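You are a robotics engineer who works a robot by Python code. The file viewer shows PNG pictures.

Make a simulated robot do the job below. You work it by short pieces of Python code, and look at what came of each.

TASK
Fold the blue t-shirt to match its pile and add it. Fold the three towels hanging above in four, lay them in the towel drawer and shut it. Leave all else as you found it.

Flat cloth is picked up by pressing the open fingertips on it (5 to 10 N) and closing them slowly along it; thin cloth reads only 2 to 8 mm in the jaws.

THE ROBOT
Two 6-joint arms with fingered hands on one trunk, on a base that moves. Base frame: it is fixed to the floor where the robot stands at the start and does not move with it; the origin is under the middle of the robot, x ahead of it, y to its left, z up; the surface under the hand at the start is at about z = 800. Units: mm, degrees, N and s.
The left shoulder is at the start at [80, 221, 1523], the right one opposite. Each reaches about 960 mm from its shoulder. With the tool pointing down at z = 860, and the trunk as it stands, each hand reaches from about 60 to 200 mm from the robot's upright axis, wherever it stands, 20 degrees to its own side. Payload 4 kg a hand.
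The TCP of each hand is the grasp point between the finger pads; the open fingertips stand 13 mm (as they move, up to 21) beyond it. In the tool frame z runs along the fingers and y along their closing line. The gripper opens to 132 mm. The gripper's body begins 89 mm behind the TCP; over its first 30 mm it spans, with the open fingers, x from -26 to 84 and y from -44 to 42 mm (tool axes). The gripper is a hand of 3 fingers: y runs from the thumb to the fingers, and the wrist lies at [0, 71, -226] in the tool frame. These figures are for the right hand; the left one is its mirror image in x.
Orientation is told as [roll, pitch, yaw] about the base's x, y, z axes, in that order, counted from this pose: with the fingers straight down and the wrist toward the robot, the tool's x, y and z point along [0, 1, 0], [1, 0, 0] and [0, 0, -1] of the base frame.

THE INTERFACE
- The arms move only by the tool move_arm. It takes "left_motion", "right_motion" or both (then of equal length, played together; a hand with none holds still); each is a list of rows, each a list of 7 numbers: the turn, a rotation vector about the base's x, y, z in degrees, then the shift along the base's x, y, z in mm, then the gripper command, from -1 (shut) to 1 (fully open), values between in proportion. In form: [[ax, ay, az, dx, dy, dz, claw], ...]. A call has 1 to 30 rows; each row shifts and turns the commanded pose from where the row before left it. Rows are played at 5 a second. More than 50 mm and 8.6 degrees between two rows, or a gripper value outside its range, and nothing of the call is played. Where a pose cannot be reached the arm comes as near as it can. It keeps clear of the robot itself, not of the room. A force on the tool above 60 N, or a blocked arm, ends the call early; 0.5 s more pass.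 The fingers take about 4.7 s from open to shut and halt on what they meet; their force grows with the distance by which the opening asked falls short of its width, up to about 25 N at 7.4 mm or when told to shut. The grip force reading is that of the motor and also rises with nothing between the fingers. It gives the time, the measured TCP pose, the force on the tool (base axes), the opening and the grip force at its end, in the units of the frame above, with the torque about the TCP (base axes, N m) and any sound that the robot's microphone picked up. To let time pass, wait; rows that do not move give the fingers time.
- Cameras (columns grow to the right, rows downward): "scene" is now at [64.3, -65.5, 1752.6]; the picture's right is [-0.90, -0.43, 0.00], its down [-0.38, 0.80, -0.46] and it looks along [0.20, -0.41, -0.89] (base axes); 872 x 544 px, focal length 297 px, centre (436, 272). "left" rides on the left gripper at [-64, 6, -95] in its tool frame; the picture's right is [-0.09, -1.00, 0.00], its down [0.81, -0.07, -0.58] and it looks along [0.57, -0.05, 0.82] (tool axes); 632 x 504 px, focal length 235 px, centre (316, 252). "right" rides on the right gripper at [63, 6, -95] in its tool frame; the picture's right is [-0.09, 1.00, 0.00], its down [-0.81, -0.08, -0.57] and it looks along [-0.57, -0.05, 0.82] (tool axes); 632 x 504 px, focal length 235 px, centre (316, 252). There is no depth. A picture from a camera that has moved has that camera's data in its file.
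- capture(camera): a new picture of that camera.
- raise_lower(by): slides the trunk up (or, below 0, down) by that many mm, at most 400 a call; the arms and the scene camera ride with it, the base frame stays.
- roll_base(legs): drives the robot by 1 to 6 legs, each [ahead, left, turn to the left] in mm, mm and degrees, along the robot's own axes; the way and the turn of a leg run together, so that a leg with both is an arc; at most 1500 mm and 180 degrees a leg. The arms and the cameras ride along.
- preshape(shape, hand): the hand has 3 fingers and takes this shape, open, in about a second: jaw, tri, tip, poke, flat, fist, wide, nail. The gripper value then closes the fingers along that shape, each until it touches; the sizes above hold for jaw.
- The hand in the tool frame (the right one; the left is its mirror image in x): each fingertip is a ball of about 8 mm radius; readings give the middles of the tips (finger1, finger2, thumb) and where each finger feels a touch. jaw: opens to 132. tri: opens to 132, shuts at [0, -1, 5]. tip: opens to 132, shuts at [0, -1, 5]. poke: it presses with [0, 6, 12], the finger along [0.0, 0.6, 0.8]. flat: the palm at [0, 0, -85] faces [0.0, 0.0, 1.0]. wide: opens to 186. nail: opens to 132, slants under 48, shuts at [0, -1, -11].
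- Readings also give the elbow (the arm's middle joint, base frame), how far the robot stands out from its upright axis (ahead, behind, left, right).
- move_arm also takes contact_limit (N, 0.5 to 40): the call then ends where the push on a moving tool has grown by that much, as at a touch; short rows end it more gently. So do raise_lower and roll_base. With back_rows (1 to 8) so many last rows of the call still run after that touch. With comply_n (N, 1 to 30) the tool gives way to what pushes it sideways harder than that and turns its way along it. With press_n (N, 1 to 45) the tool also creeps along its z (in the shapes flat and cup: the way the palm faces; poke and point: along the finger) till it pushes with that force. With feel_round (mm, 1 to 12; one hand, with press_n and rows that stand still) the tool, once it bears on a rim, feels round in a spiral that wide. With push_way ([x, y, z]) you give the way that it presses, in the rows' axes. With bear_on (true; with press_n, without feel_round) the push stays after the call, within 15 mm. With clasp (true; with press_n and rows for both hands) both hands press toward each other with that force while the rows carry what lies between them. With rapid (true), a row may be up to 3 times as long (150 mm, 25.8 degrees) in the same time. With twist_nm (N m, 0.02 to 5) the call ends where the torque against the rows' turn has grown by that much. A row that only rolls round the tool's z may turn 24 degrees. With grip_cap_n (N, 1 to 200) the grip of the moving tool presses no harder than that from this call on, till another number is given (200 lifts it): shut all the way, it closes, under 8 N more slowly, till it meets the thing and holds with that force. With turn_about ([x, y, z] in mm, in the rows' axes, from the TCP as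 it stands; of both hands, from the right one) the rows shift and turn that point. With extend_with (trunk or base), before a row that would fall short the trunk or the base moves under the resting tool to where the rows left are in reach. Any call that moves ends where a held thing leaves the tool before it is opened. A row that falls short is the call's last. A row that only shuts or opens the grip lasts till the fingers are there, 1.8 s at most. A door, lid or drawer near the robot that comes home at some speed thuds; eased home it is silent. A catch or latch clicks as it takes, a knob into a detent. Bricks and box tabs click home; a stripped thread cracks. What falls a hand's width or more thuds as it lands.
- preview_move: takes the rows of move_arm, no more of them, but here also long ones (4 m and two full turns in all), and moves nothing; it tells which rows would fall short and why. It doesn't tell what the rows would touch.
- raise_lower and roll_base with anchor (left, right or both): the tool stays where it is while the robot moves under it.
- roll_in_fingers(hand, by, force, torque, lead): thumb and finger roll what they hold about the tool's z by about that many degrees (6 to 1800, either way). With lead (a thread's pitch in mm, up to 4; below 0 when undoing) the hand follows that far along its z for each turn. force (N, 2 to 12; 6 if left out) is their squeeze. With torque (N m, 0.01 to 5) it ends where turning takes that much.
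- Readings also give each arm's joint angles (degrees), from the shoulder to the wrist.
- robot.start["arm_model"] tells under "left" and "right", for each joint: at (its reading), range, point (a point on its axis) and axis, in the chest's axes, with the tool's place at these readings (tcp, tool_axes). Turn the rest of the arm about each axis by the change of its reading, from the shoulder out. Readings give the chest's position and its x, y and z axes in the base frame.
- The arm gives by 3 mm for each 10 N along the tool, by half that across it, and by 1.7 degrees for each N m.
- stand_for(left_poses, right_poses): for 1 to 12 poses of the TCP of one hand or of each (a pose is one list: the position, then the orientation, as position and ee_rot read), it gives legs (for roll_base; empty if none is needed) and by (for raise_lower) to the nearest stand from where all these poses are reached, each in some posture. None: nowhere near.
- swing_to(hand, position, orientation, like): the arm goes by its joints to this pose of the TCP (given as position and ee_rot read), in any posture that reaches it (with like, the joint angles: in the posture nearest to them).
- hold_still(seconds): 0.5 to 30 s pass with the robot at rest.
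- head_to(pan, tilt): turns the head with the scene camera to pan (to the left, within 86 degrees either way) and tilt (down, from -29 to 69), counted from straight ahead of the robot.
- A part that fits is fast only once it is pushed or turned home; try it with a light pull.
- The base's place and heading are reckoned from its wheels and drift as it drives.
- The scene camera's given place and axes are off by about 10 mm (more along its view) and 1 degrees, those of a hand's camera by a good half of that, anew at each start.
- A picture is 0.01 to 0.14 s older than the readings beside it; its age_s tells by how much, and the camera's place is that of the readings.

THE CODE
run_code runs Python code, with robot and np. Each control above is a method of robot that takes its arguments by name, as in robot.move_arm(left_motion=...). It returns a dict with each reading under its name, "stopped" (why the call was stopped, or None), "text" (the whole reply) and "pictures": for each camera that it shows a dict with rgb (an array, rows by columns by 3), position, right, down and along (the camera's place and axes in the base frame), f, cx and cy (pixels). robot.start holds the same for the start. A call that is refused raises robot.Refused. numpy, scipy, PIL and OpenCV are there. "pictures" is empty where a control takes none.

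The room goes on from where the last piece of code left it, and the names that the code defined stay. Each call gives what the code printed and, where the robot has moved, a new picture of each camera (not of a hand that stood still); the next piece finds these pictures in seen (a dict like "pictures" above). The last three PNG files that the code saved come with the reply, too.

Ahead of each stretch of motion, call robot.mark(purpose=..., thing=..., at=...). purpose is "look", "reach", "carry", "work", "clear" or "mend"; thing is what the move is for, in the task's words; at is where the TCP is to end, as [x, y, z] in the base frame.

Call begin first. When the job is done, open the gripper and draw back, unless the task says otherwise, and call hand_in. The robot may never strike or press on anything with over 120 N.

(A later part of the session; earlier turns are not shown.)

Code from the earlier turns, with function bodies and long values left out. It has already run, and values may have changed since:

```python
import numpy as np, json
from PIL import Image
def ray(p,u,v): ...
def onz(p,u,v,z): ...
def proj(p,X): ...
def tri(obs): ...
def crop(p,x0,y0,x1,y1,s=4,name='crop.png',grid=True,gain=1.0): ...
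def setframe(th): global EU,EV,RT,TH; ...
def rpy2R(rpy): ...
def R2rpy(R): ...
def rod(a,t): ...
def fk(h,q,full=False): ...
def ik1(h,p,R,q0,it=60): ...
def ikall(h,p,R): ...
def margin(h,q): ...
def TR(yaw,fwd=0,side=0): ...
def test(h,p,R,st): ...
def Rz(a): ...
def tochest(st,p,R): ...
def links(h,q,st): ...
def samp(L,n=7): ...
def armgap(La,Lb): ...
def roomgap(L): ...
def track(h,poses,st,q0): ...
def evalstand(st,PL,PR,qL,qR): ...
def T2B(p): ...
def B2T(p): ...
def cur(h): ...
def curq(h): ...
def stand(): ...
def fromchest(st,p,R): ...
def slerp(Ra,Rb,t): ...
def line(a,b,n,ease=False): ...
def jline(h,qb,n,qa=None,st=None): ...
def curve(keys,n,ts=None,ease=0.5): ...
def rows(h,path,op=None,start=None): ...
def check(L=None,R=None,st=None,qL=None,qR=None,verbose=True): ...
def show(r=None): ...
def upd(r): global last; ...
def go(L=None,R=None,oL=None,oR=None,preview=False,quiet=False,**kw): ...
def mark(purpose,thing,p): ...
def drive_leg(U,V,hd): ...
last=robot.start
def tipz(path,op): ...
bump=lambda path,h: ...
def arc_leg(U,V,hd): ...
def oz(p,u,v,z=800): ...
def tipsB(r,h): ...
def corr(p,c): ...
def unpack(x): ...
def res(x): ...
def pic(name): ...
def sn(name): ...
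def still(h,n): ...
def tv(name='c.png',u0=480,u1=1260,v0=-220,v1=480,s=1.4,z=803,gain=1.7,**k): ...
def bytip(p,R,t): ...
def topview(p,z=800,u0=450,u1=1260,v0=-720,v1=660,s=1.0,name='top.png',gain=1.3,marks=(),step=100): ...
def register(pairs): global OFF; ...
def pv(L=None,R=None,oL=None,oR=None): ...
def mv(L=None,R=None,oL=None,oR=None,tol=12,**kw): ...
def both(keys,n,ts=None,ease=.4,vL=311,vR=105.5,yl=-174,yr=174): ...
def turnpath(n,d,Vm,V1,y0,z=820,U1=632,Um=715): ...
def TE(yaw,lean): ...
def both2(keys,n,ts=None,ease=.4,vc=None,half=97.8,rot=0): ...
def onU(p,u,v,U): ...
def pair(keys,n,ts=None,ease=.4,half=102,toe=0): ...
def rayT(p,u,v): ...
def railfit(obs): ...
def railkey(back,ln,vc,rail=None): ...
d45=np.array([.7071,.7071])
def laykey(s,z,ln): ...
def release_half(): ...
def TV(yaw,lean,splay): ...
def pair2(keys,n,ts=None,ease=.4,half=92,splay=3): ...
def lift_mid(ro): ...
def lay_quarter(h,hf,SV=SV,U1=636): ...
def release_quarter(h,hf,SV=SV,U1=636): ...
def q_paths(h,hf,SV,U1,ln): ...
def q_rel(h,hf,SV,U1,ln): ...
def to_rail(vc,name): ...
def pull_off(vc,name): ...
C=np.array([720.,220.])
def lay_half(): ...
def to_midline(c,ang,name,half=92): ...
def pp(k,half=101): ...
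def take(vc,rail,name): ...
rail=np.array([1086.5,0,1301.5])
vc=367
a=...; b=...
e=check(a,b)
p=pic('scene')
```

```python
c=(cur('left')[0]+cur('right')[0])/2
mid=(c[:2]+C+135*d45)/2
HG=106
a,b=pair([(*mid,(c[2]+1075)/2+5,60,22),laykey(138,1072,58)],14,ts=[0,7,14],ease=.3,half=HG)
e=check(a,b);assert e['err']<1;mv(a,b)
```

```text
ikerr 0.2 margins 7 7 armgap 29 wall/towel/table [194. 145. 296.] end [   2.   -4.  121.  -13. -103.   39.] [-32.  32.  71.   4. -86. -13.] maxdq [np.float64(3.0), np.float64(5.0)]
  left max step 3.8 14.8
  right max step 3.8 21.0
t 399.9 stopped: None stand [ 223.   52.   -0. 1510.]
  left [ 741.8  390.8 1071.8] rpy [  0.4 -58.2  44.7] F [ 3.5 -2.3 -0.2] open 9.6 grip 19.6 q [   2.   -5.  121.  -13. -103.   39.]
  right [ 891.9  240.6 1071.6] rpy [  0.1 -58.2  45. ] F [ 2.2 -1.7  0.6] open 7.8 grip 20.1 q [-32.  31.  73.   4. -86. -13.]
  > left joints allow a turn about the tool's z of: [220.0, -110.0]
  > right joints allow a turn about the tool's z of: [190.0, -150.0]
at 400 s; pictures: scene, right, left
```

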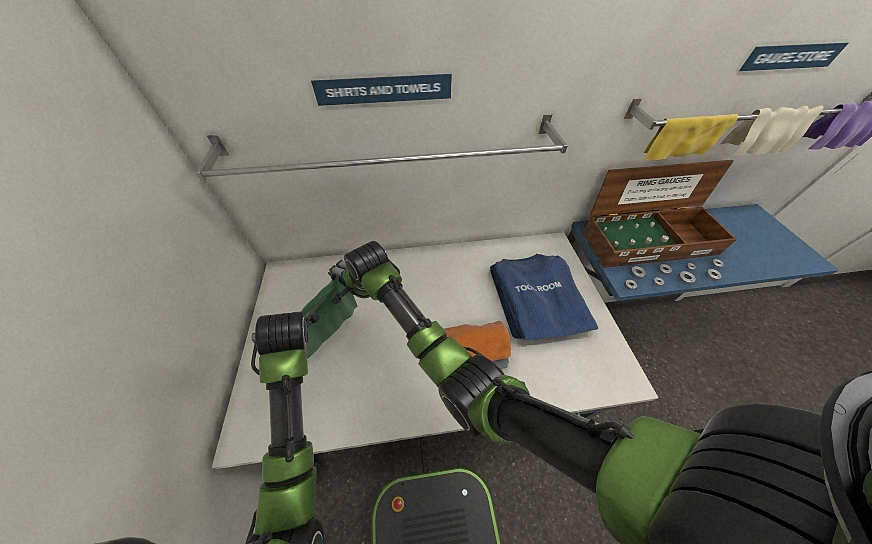

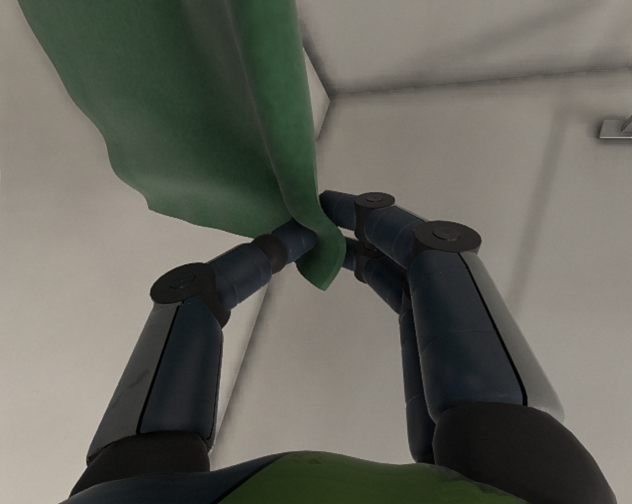

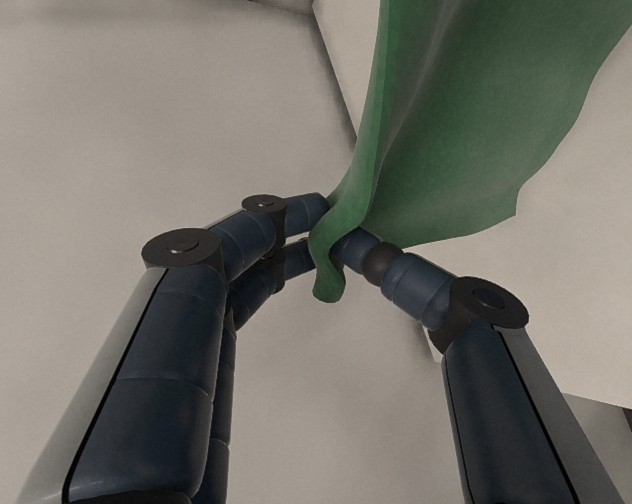

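```python
C_old=C.copy();C=C_old+np.array([-6,16.])
HG=106.5
a,b=pair([laykey(112,1046,57),laykey(0,938,55),laykey(-80,860,55),laykey(-112,829,55)],25,ts=[0,3.5,13,20,25],ease=.25,half=HG)
e=check(a,b);assert e['err']<1;mv(a,b)
Image.fromarray(np.hstack([pic('left')['rgb'],pic('right')['rgb']])).save('b.png')
a,b=pair([laykey(-113,833,55),laykey(-116,837,55),laykey(-150,845,55),laykey(-165,880,52)],11,ts=[0,2,4,8,11],ease=0,half=HG)
o=[14,21,27,32]+[34]*7
mark('clear','green towel',a[-1][0]);mv(a,b,oL=o,oR=o,quiet=True,grip_cap_n=200)
p=pic('scene');topview(p,808,500,950,0,460,2,'a.png',gain=1.3)
```

```text
ikerr 0.2 margins 13 30 armgap 36 wall/towel/table [195. 151.  59.] end [-42. -22.  96. -16. -74.  92.] [-26.  -3.  79.   6. -62. -21.] maxdq [np.float64(4.0), np.float64(2.0)]
  left max step 0.3 20.7
  right max step 0.3 20.7
t 408.1 stopped: None stand [ 221.   51.   -0. 1510.]
  left [559.4 231.9 829.1] rpy [ -0.1 -54.7  45.2] F [ 3.4 -1.3  0.5] open 9.6 grip 20.4 q [-42. -22.  96. -15. -74.  91.]
  right [709.9  81.6 828.4] rpy [ -0.1 -54.8  45. ] F [ 2.  -2.1  1.3] open 7.8 grip 19.9 q [-26.  -3.  79.   5. -62. -21.]
  > left joints allow a turn about the tool's z of: [80.0, -60.0]
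  > right joints allow a turn about the tool's z of: [190.0, -140.0]
at 411 s; pictures: scene, right, left, b.png, a.png
```

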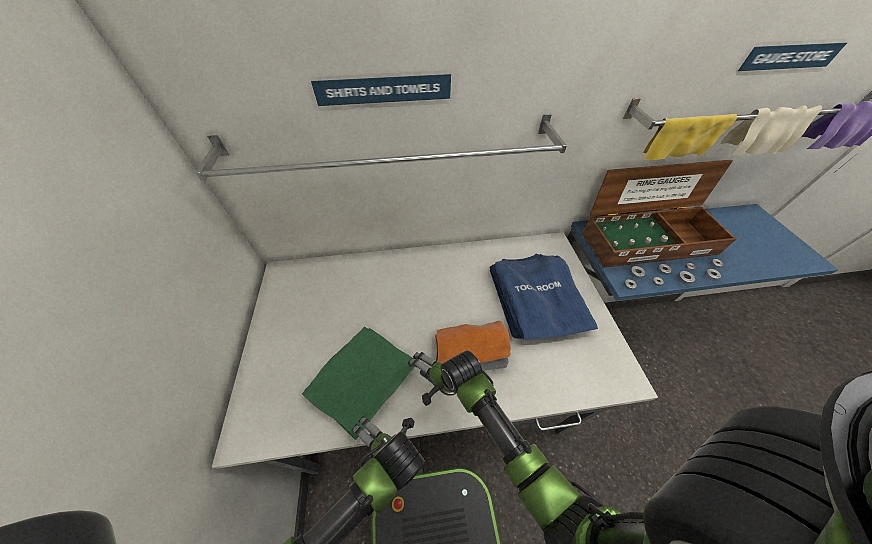

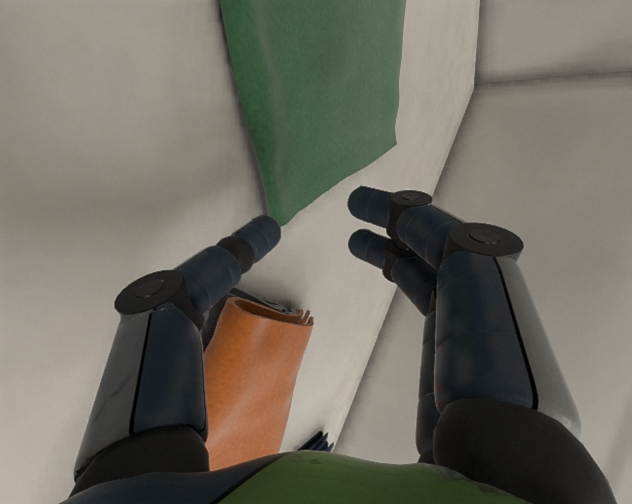

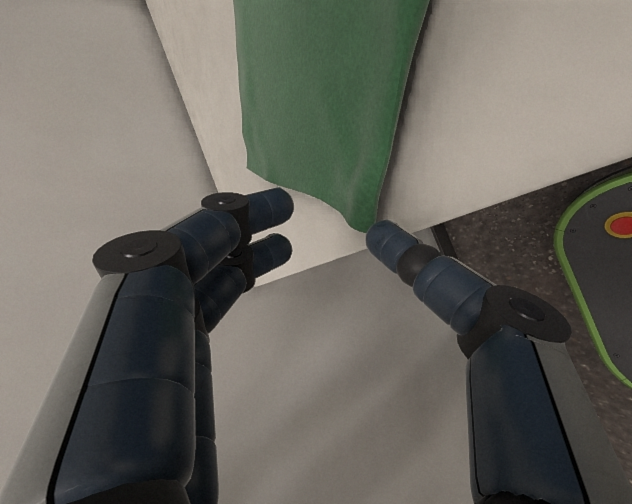

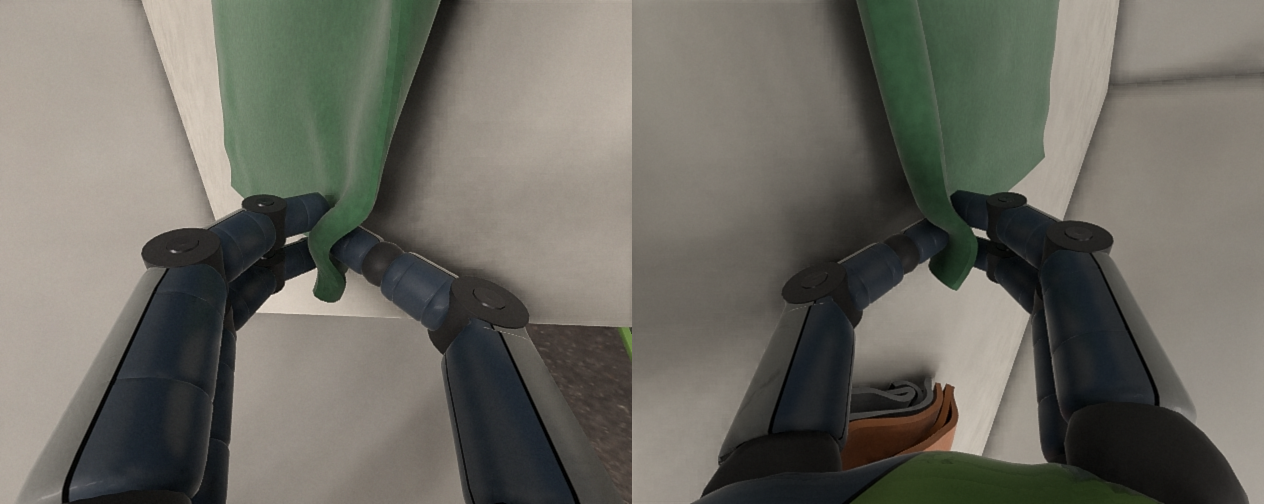

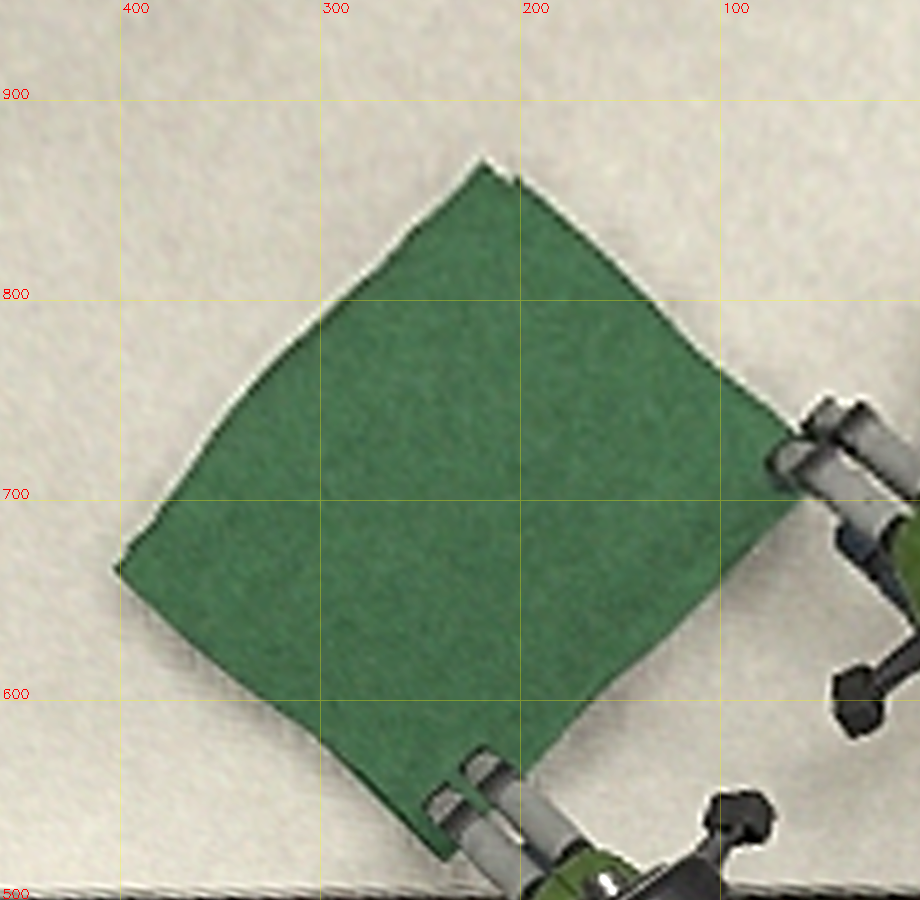

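```python
Ra=pic('right');crop(Ra,190,270,330,370,7,'a.png',gain=1.5)
im=Image.open('b.png').crop((830,360,980,470)).resize((1050,770),Image.LANCZOS);im=Image.fromarray(np.clip(np.array(im)*1.6,0,255).astype('uint8'));im.save('c.png')
```

```text
at 411 s; pictures: a.png, c.png
```

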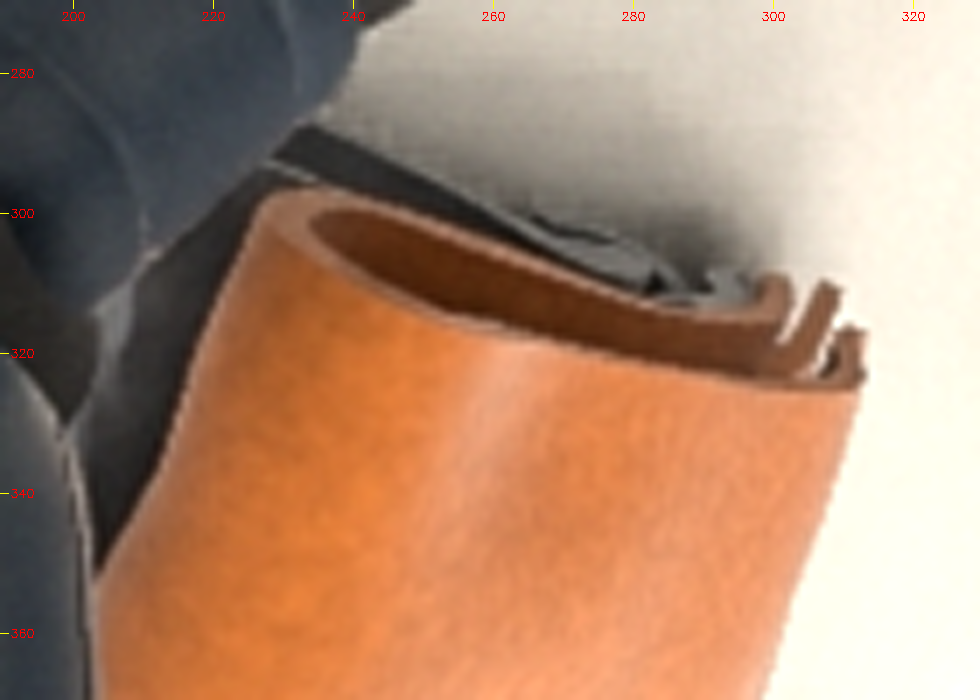

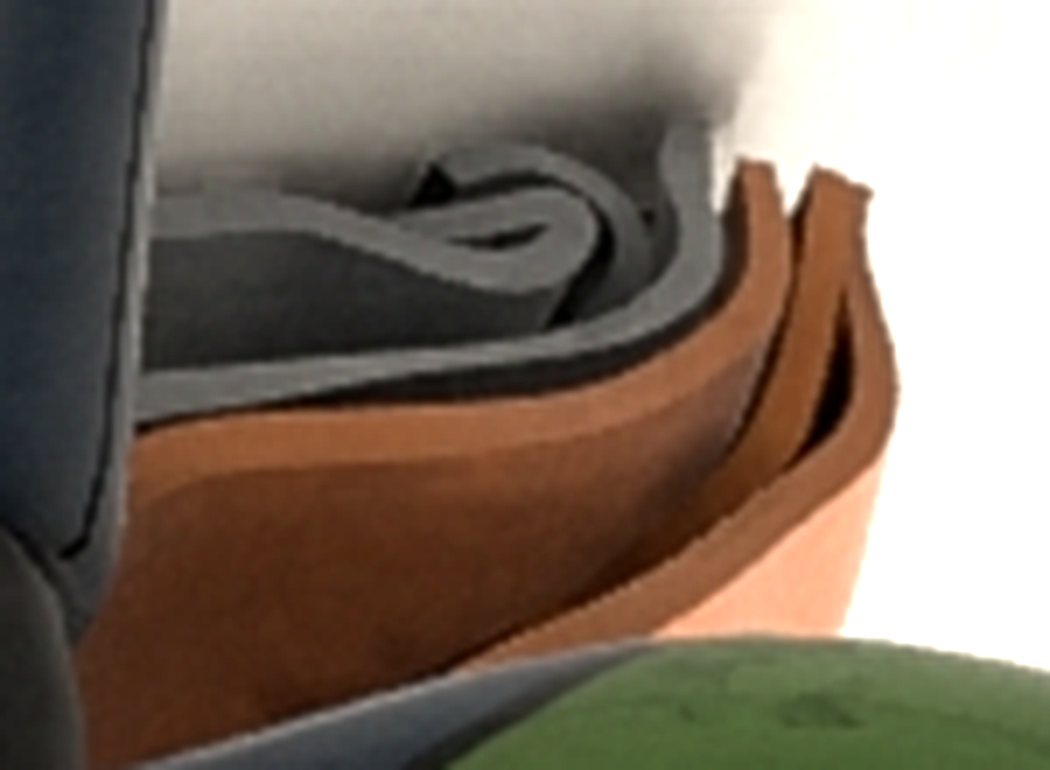

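```python
to_midline((693,227),47.9,'green towel')
```

```text
ikerr 0.2 margins 7 18 armgap 19 wall/towel/table [183. 207. 107.] end [  -2.   27.   44.  -23. -104.  -40.] [-36.  16.  61.  40. -86.  71.] maxdq [np.float64(14.0), np.float64(7.0)]
  left max step 6.1 18.8
  right max step 6.1 12.5
t 422.5 stopped: None stand [ 222.   51.   -0. 1510.]
  left [755.6 295.6 818.8] rpy [ -3.4  -0.3 -41.9] F [-0.4 -0.1  6.9] open 6.6 grip 24.5 q [  -1.   27.   44.  -23. -104.  -40.]
  right [632.2 160.3 819.1] rpy [  3.3  -0.1 -42. ] F [1.5 0.5 5. ] open 10.2 grip 25.1 q [-36.  16.  61.  40. -85.  70.]
  > left_mean force: [-1.17, -0.78, 5.66]
  > right_mean force: [1.04, -0.26, 5.48]
  > left joints allow a turn about the tool's z of: [130.0, -220.0]
  > right joints allow a turn about the tool's z of: [90.0, -70.0]
[[-12.3, 7.9, 5.4], [12.8, 6.2, 5.3], [0.1, -14.8, 3.1]] [[11.2, 10.0, 5.0], [-11.8, 11.8, 3.4], [-0.2, -12.8, 2.9]]
at 423 s; pictures: scene, right, left, b.png
```

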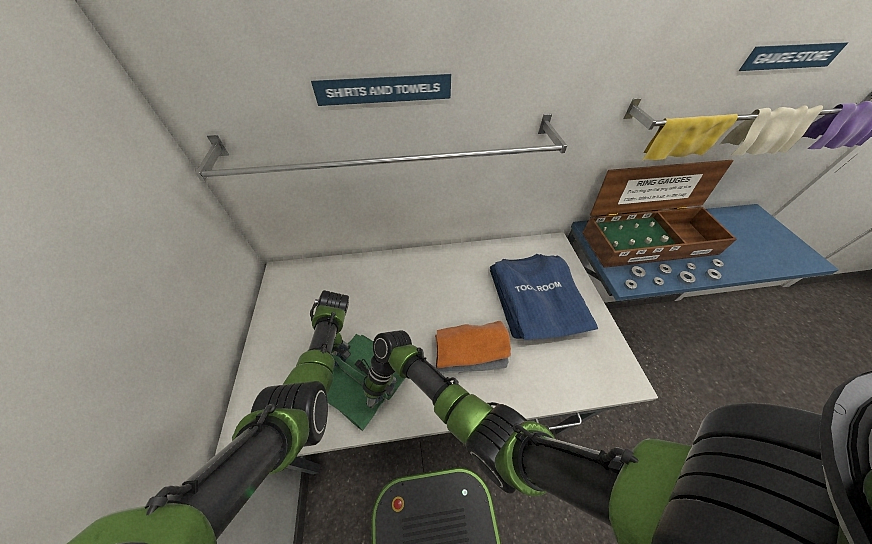

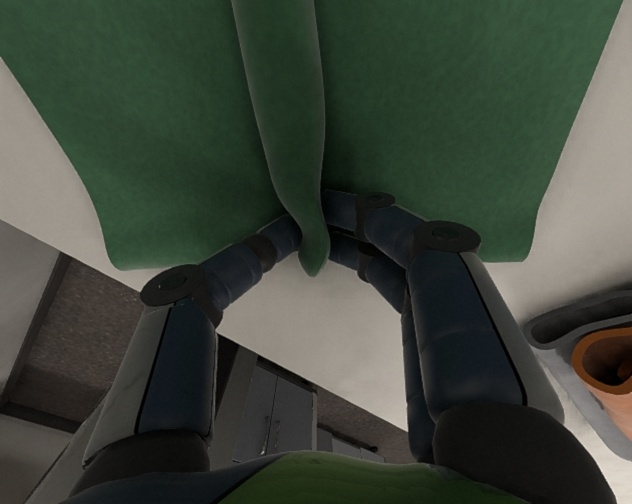

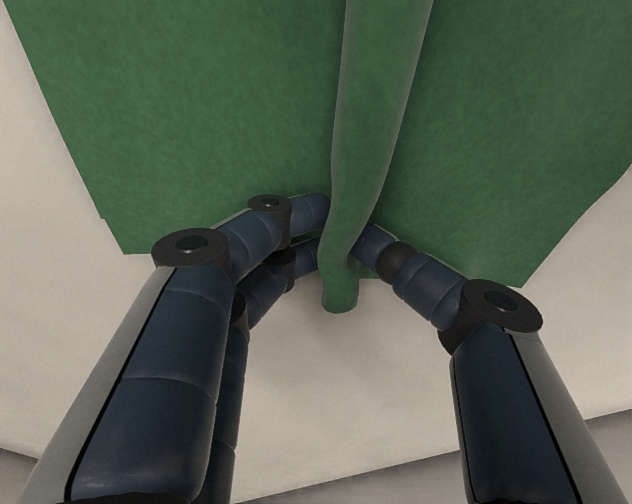

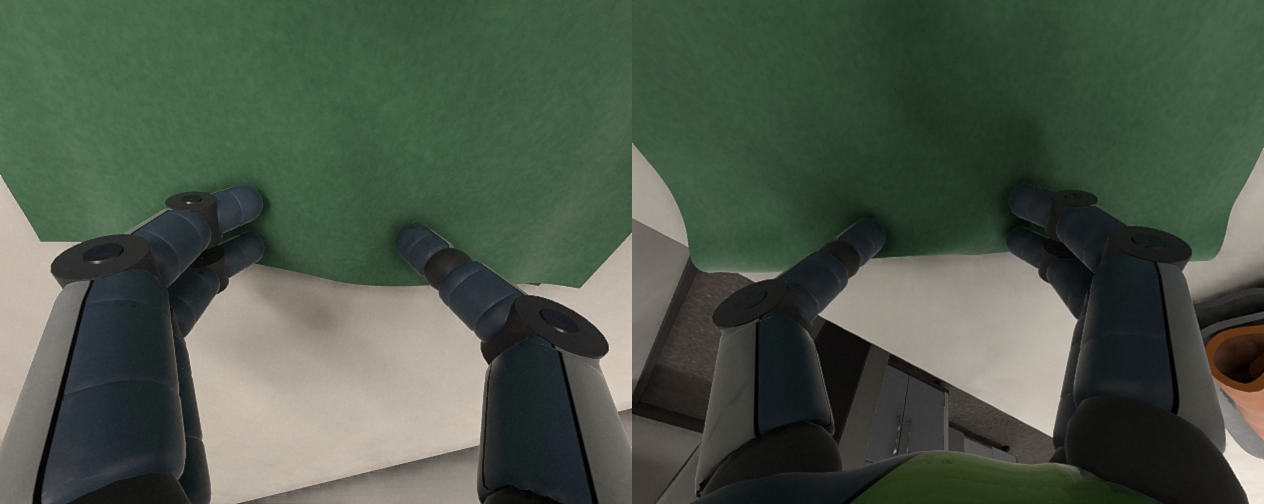

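```python
Ra=pic('right');crop(Ra,500,270,632,480,5,'a.png',gain=1.5)
def onV(p,u,v,V):
    a=onU(p,u,v,600.);b=onU(p,u,v,700.)
    t=(V-a[1])/(b[1]-a[1]);return a+t*(b-a)
for uv in [(524,325),(573,350),(600,325),(610,392),(630,290),(630,390),(560,375)]:
    print(uv,onV(Ra,*uv,-15).round())
c=(cur('left')[0]+cur('right')[0])/2;hf=np.linalg.norm(cur('left')[0]-cur('right')[0])/2;ro=-42
a,b=pair2([(c[0],c[1],850,5,ro),(c[0],c[1],920,21,ro),(c[0],c[1],965,34,ro)],16,ts=[0,4,11,16],ease=.3,half=hf+1)
e=check(a,b)
```

```text
(524, 325) [676. -15. 798.]
(573, 350) [687. -15. 826.]
(600, 325) [708. -15. 819.]
(610, 392) [684. -15. 851.]
(630, 290) [734. -15. 808.]
(630, 390) [692. -15. 853.]
(560, 375) [671. -15. 835.]
ikerr 0.2 margins 3 15 armgap 19 wall/towel/table [217. 209. 107.] end [  11.    7.   98.   -4. -110.  -55.] [ -53.   12.   91.    6. -100.   94.] maxdq [np.float64(5.0), np.float64(3.0)]
  left max step 2.8 12.0
  right max step 2.8 12.0
at 423 s; pictures: a.png
```

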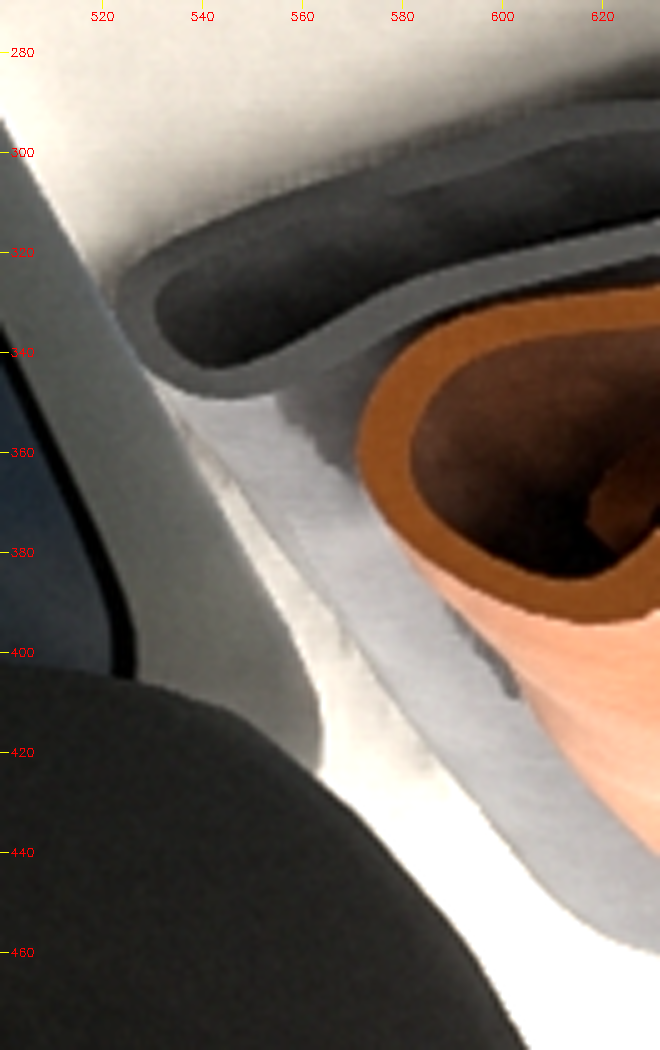

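```python
mark('work','green towel',(c[0],c[1],965))
mv(a,b);HF=hf+1
U1=696;SV=-131
a,b=pair2([(765,65,990,45,-20),(U1+136,SV,985,50,0)],20,ts=[0,10,20],ease=.3,half=HF)
e=check(a,b)
qL,qR=e['a'][-1],e['b'][-1]
def kp(k,hf,splay=3):
    u,v,z,ln,ro=k[:5];off=Rz(ro)@np.array([0,hf,0]);c=np.array([u,v,z],float)
    return (c+off,TV(ro,ln,-splay)),(c-off,TV(ro,ln,splay))
for k in [(U1+112,SV,950,50,0),(U1+30,SV,897,47,0),(U1,SV,876,46,0),(U1-32,SV,890,45,0),(U1-38,SV,925,43,0)]:
    l,r=kp(k,HF);e=evalstand(stand(),[l],[r],qL,qR);print(k,e['a'].round(),e['b'].round())
```

```text
t 426.2 stopped: None stand [ 222.   52.   -0. 1510.]
  left [754.6 297.2 963. ] rpy [ -2.9 -33.8 -41.8] F [-1.4 -0.2  1.3] open 6.3 grip 25.2 q [  11.    6.   99.   -4. -110.  -55.]
  right [631.2 159.  962.5] rpy [  2.9 -34.  -42.2] F [ 2.7 -1.   2.2] open 9.6 grip 25.1 q [ -53.   12.   91.    6. -100.   95.]
  > left joints allow a turn about the tool's z of: [110.0, -10.0]
  > right joints allow a turn about the tool's z of: [70.0, -20.0]
ikerr 0.0 margins 5 11 armgap 19 wall/towel/table [226. 219. 223.] end [-37.  19.  79.  -4. -89.  34.] [  9.   5.  99.   4. -94. -11.] maxdq [np.float64(5.0), np.float64(6.0)]
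  left max step 2.8 20.7
  right max step 2.9 24.9
(808, -131, 950, 50, 0) [[-38.  16.  78.  -4. -85.  36.]] [[ 10.   1.  97.   4. -89. -12.]]
(726, -131, 897, 47, 0) [[-44.   8.  81.  -3. -83.  42.]] [[ 12. -10. 100.   4. -85. -15.]]
(696, -131, 876, 46, 0) [[-47.   6.  81.  -3. -81.  45.]] [[ 13. -13. 100.   4. -82. -16.]]
(664, -131, 890, 45, 0) [[-50.   2.  88.  -2. -85.  48.]] [[ 15. -18. 107.   4. -85. -17.]]
(658, -131, 925, 43, 0) [[-50.   2.  94.  -1. -93.  48.]] [[ 15. -18. 113.   3. -93. -17.]]
at 427 s; pictures: scene, right, left
```

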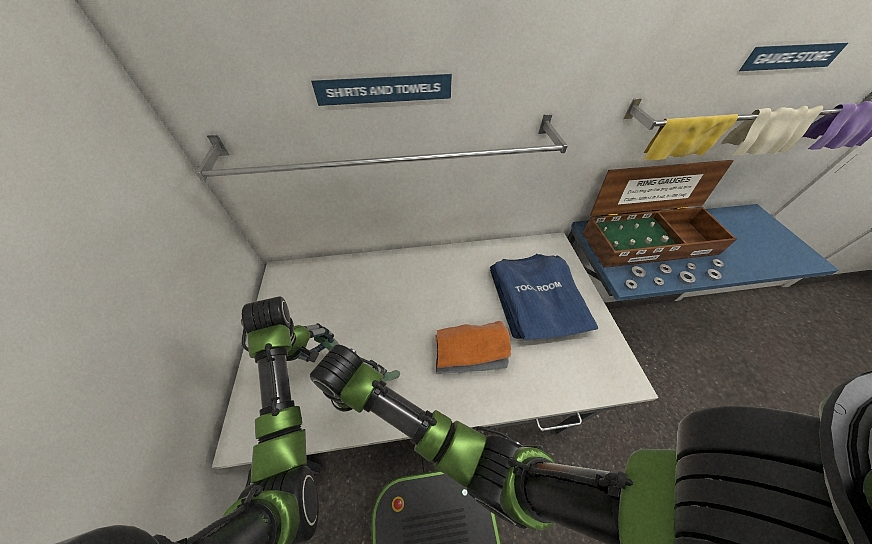

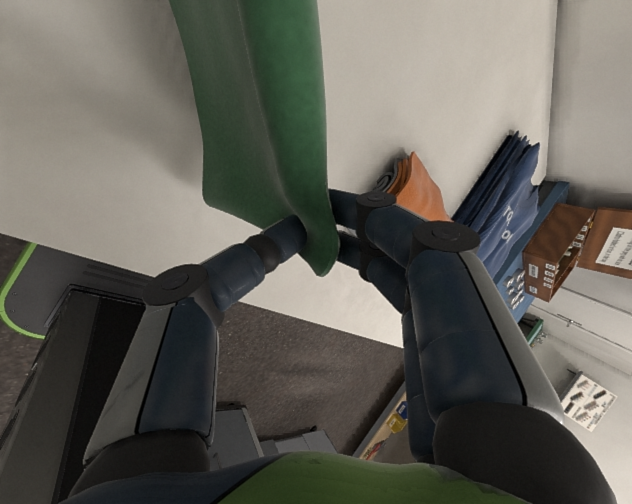

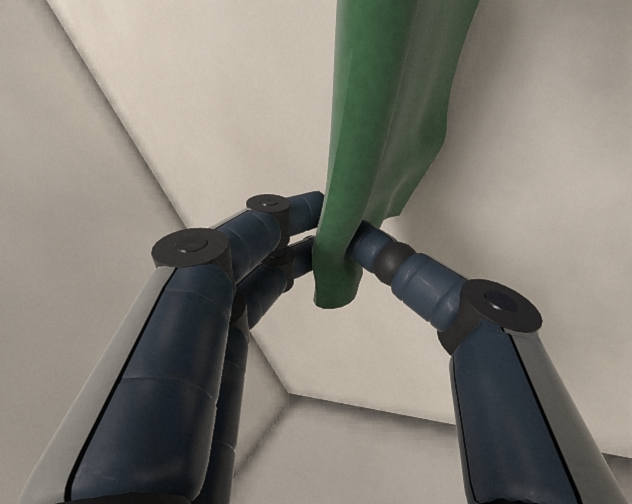

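```python
a,b=pair2([(768,70,995,47,-20),(U1+138,SV,990,51,0)],20,ts=[0,10,20],ease=.3,half=HF)
e=check(a,b);assert e['err']<1
mark('carry','green towel',(U1,SV,876))
mv(a,b,quiet=True)
Image.fromarray(np.hstack([pic('left')['rgb'],pic('right')['rgb']])).save('b.png')
a,b=pair2([(U1+131,SV,968,50,0),(U1+112,SV,951,50,0),(U1+84,SV,934,49,0),(U1+30,SV,897,47,0),(U1,SV,876,46,0)],20,ts=[0,3,6,9,15,20],ease=.2,half=HF)
e=check(a,b);assert e['err']<1
mv(a,b)
p=pic('scene');topview(p,850,600,900,-320,60,2.5,'a.png',gain=1.3)
```

```text
ikerr 0.0 margins 5 11 armgap 19 wall/towel/table [225. 216. 227.] end [-37.  19.  80.  -5. -89.  34.] [  9.   5.  99.   4. -94. -11.] maxdq [np.float64(5.0), np.float64(7.0)]
  left max step 2.9 21.2
  right max step 3.0 25.1
ikerr 0.2 margins 27 22 armgap 20 wall/towel/table [284. 218. 121.] end [-46.   5.  82.  -3. -81.  45.] [ 13. -13. 101.   4. -82. -15.] maxdq [np.float64(1.0), np.float64(1.0)]
  left max step 0.4 12.7
  right max step 0.4 12.7
t 437.2 stopped: None stand [ 222.   50.   -0. 1510.]
  left [695.9 -37.5 875.7] rpy [ -3.3 -45.9   0.2] F [ 3.3 -2.1  2.1] open 6.3 grip 25.2 q [-46.   5.  82.  -3. -81.  45.]
  right [ 695.8 -223.   876. ] rpy [  2.9 -46.1   0.1] F [1.9 0.6 2.6] open 9.3 grip 24.5 q [ 13. -14. 101.   4. -82. -15.]
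  > left joints allow a turn about the tool's z of: [230.0, -100.0]
  > right joints allow a turn about the tool's z of: [190.0, -140.0]
at 437 s; pictures: scene, right, left, b.png, a.png
```

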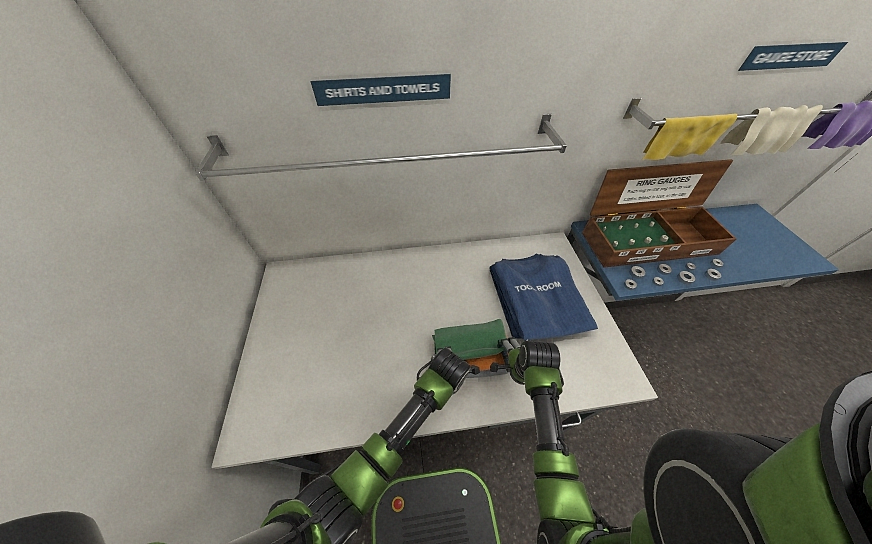

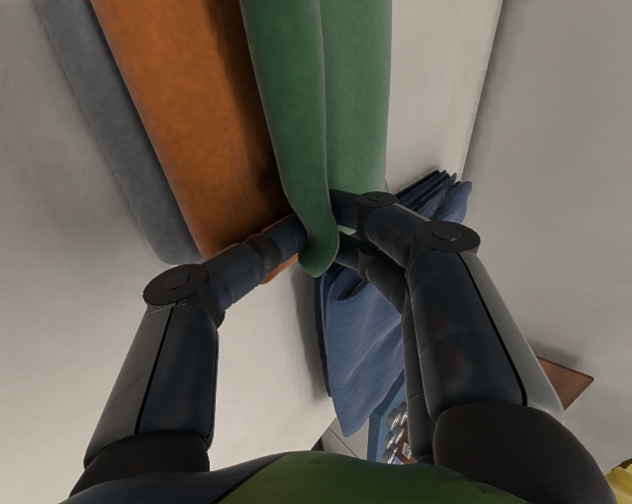

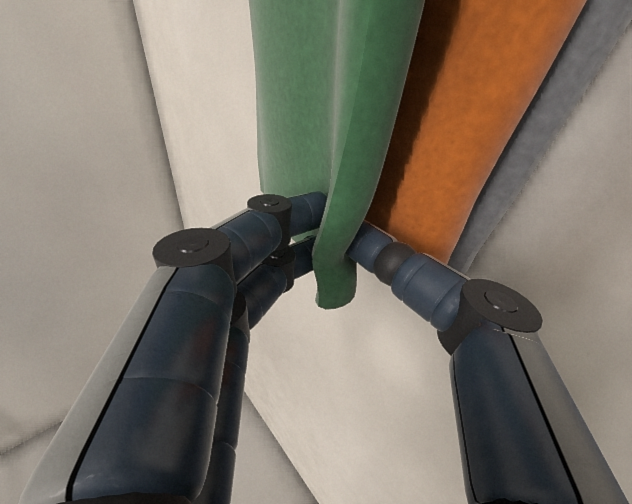

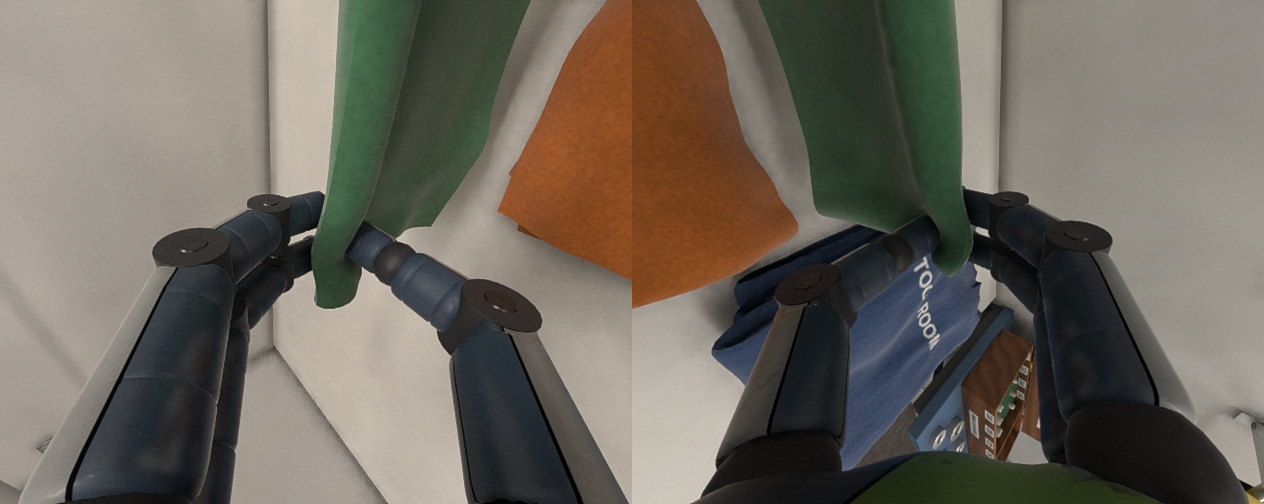

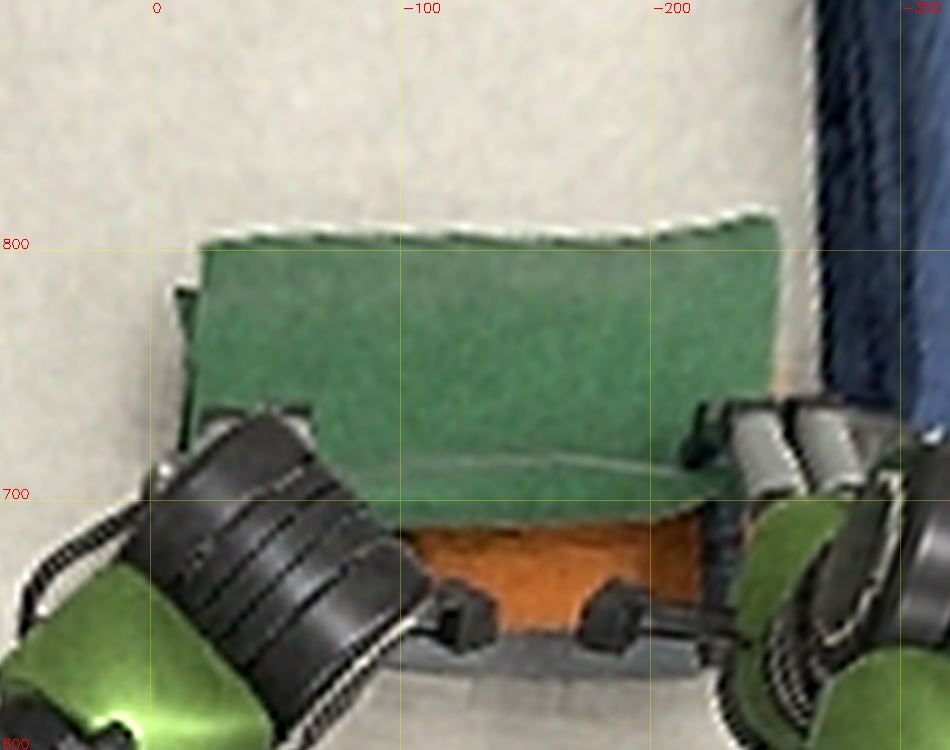

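```python
La=pic('left');Ra=pic('right');p=pic('scene')
print('left cam',B2T(La['position']).round(),'scene',B2T(p['position']).round())
for nm,uvs in (('orange',[(585,0),(520,115),(450,255)]),('grey',[(632,12),(540,125),(462,268)]),('green',[(425,0),(400,100),(375,200)])):
    for z in ((830,840) if nm=='orange' else (805,812) if nm=='grey' else (865,875)):
        print(nm,z,[oz(La,*uv,z).round()[:2] for uv in uvs])
for nm,uvs,zs in (('orange',[(90,0),(150,145),(203,258)],(830,840)),('grey',[(34,0),(95,130),(158,262)],(805,812)),('green',[(240,0),(262,100),(285,200)],(865,875))):
    for z in zs: print('R',nm,z,[oz(Ra,*uv,z).round()[:2] for uv in uvs])
crop(p,420,300,530,390,8,'a.png',gain=1.3)
```

```text
left cam [637. -88. 948.] scene [ 345.   37. 1742.]
orange 830 [array([ 654., -120.]), array([656., -92.]), array([657., -33.])]
orange 840 [array([ 653., -118.]), array([655., -92.]), array([655., -37.])]
grey 805 [array([ 644., -123.]), array([652., -90.]), array([653., -17.])]
grey 812 [array([ 644., -121.]), array([651., -90.]), array([652., -20.])]
green 865 [array([ 684., -115.]), array([684., -92.]), array([684., -58.])]
green 875 [array([ 678., -112.]), array([678., -91.]), array([679., -61.])]
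R orange 830 [array([ 653., -135.]), array([ 653., -177.]), array([ 655., -234.])]
R orange 840 [array([ 651., -138.]), array([ 650., -177.]), array([ 653., -228.])]
R grey 805 [array([ 642., -131.]), array([ 640., -170.]), array([ 638., -237.])]
R grey 812 [array([ 641., -132.]), array([ 640., -170.]), array([ 637., -234.])]
R green 865 [array([ 685., -140.]), array([ 686., -166.]), array([ 689., -206.])]
R green 875 [array([ 678., -143.]), array([ 679., -166.]), array([ 682., -201.])]
at 437 s; pictures: a.png
```

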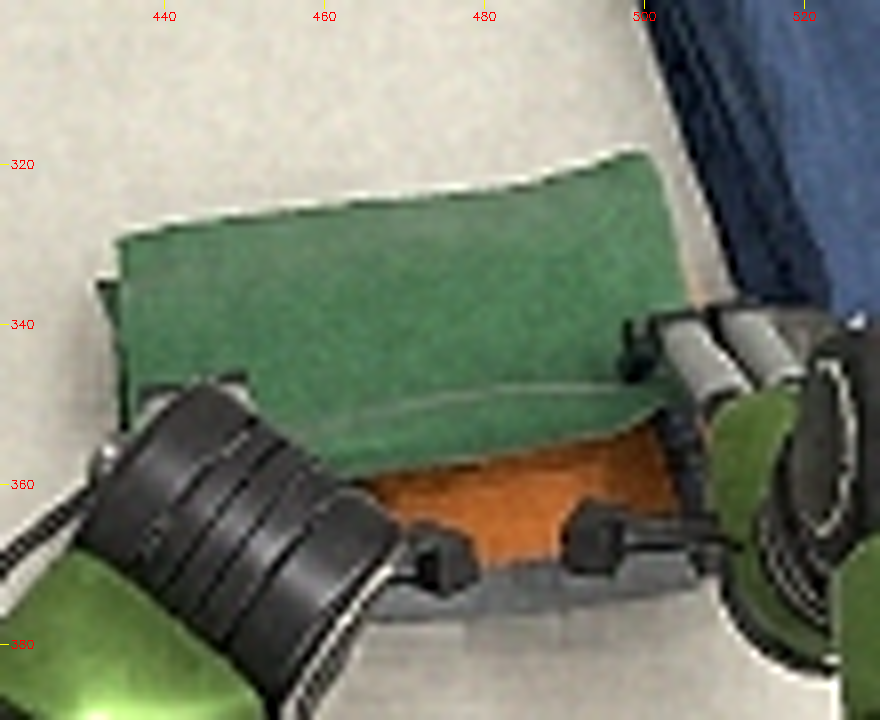

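```python
U1=673
a,b=pair2([(700,SV,900,45,0),(699,SV,923,44,0),(683,SV,900,44,0),(U1,SV,878,44,0)],14,ts=[0,3.5,7,11,14],ease=.2,half=HF)
e=check(a,b)
for k in [(U1-32,SV,893,42,0),(U1-36,SV,925,38,0)]:
    l,r=kp(k,HF);e=evalstand(stand(),[l],[r],qL,qR);print(k,e['a'].round(),e['b'].round())
mark('mend','green towel',(U1,SV,878))
mv(a,b)
La=pic('left');Ra=pic('right');Image.fromarray(np.hstack([La['rgb'],Ra['rgb']])).save('b.png')
p=pic('scene');topview(p,850,600,900,-320,60,2.5,'a.png',gain=1.3)
```

```text
ikerr 0.1 margins 24 22 armgap 20 wall/towel/table [284. 365. 126.] end [-48.   3.  85.  -1. -84.  46.] [ 14. -16. 103.   3. -85. -16.] maxdq [np.float64(2.0), np.float64(2.0)]
  left max step 0.3 9.7
  right max step 0.3 9.7
(641, -131, 893, 42, 0) [[-51.   1.  91.  -0. -89.  49.]] [[ 15. -19. 110.   3. -89. -17.]]
(637, -131, 925, 38, 0) [[-49.   2.  96.   3. -98.  48.]] [[  14.  -18.  115.    2. -100.  -16.]]
t 440.5 stopped: None stand [ 221.   50.   -0. 1510.]
  left [673.2 -38.1 878.3] rpy [ -2.7 -44.   -0.1] F [ 2.5 -1.6  2. ] open 6.3 grip 24.7 q [-48.   3.  85.  -2. -84.  46.]
  right [ 672.9 -222.9  878.2] rpy [  3.  -44.1  -0.1] F [ 2.1 -0.5  3. ] open 9.3 grip 24.9 q [ 13. -16. 104.   3. -85. -16.]
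  > left joints allow a turn about the tool's z of: [230.0, -100.0]
  > right joints allow a turn about the tool's z of: [160.0, -140.0]
at 441 s; pictures: scene, right, left, b.png, a.png
```

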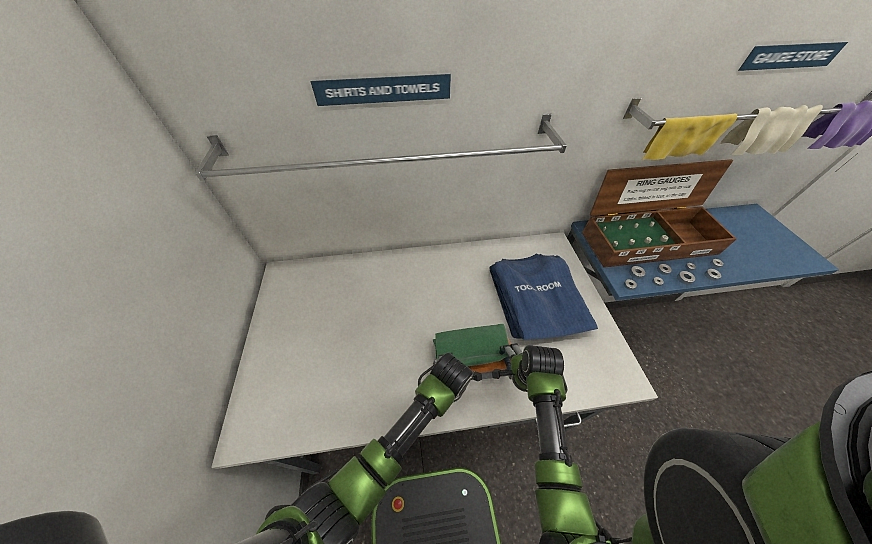

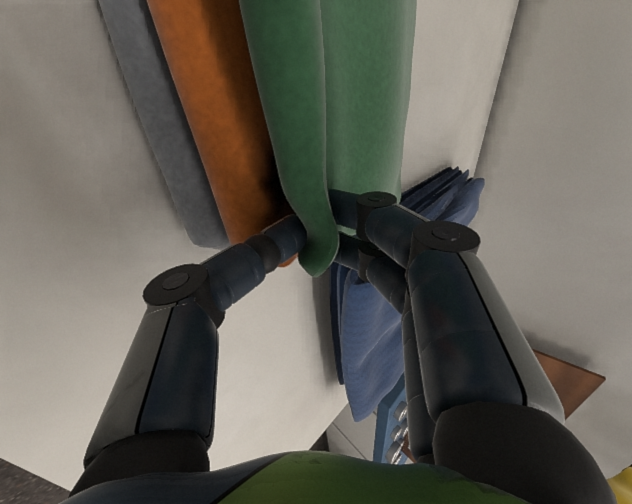

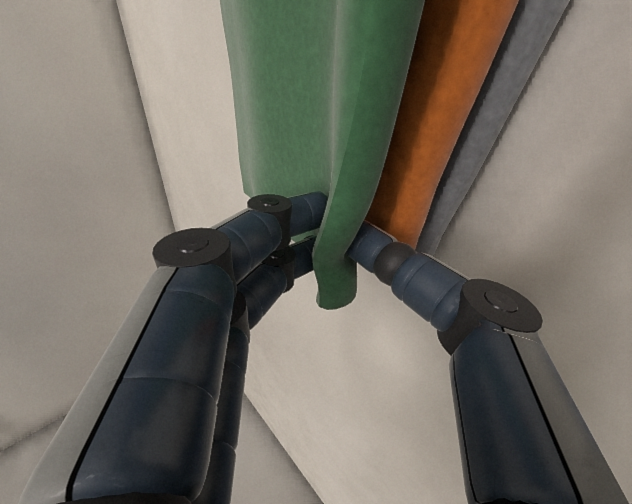

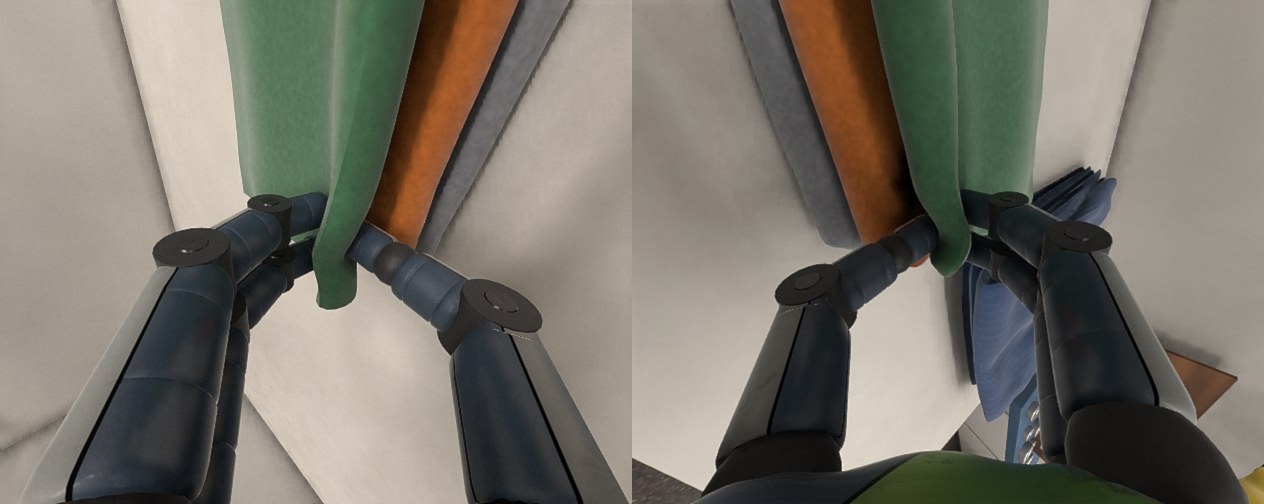

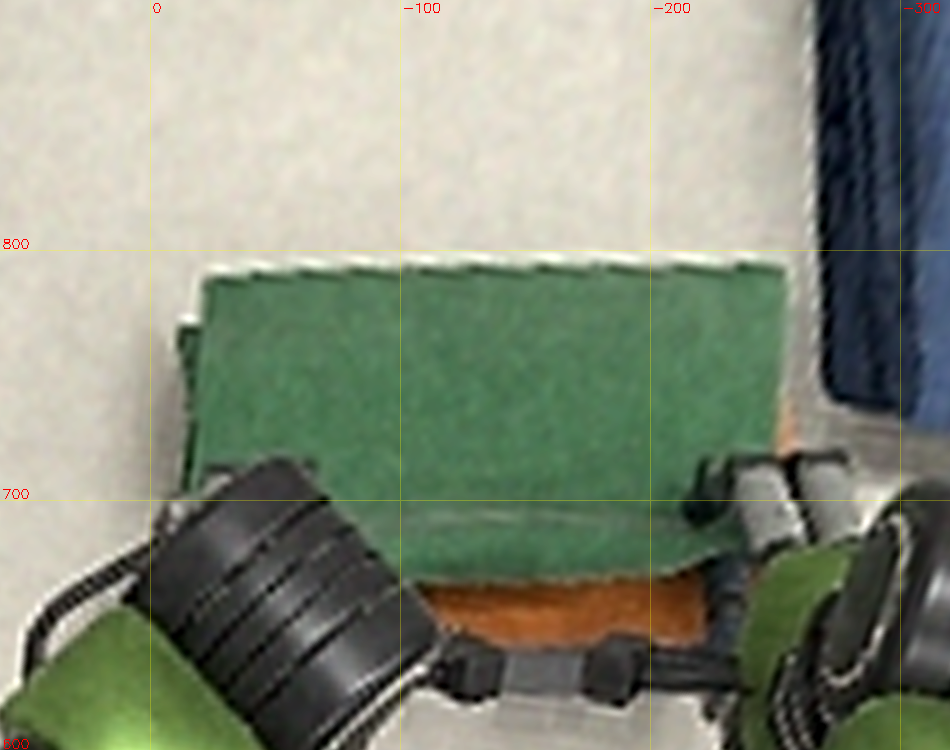

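```python
a,b=pair2([(U1-1,SV,882,44,0),(U1-3,SV,887,44,0),(U1-32,SV,897,42,0),(U1-36,SV,930,38,0)],11,ts=[0,2,4,8,11],ease=0,half=HF)
e=check(a,b);assert e['err']<1
o=[20,26,32,37]+[38]*7
mark('clear','green towel',a[-1][0]);mv(a,b,oL=o,oR=o)
p=pic('scene');topview(p,850,600,900,-320,60,2.5,'a.png',gain=1.3)
crop(p,480,380,660,470,6,'b.png',gain=1.8)
```

```text
ikerr 0.2 margins 17 15 armgap 19 wall/towel/table [284. 406. 128.] end [-49.   2.  97.   3. -98.  48.] [  14.  -18.  116.    2. -100.  -16.] maxdq [np.float64(3.0), np.float64(4.0)]
  left max step 1.3 14.1
  right max step 1.3 14.1
t 444.3 stopped: None stand [ 221.   50.   -0. 1510.]
  left [637.3 -37.9 930.2] rpy [ -2.8 -37.8  -0. ] F [1.8 0.7 1. ] open 36.9 grip 0.0 q [-49.   1.  98.   3. -99.  48.]
  right [ 636.7 -223.6  929.8] rpy [  2.8 -37.9   0.1] F [ 1.7 -3.   2. ] open 36.9 grip 0.0 q [  14.  -18.  116.    2. -100.  -16.]
  > left joints allow a turn about the tool's z of: [230.0, -110.0]
  > right joints allow a turn about the tool's z of: [110.0, -150.0]
at 444 s; pictures: scene, right, left, a.png, b.png
```

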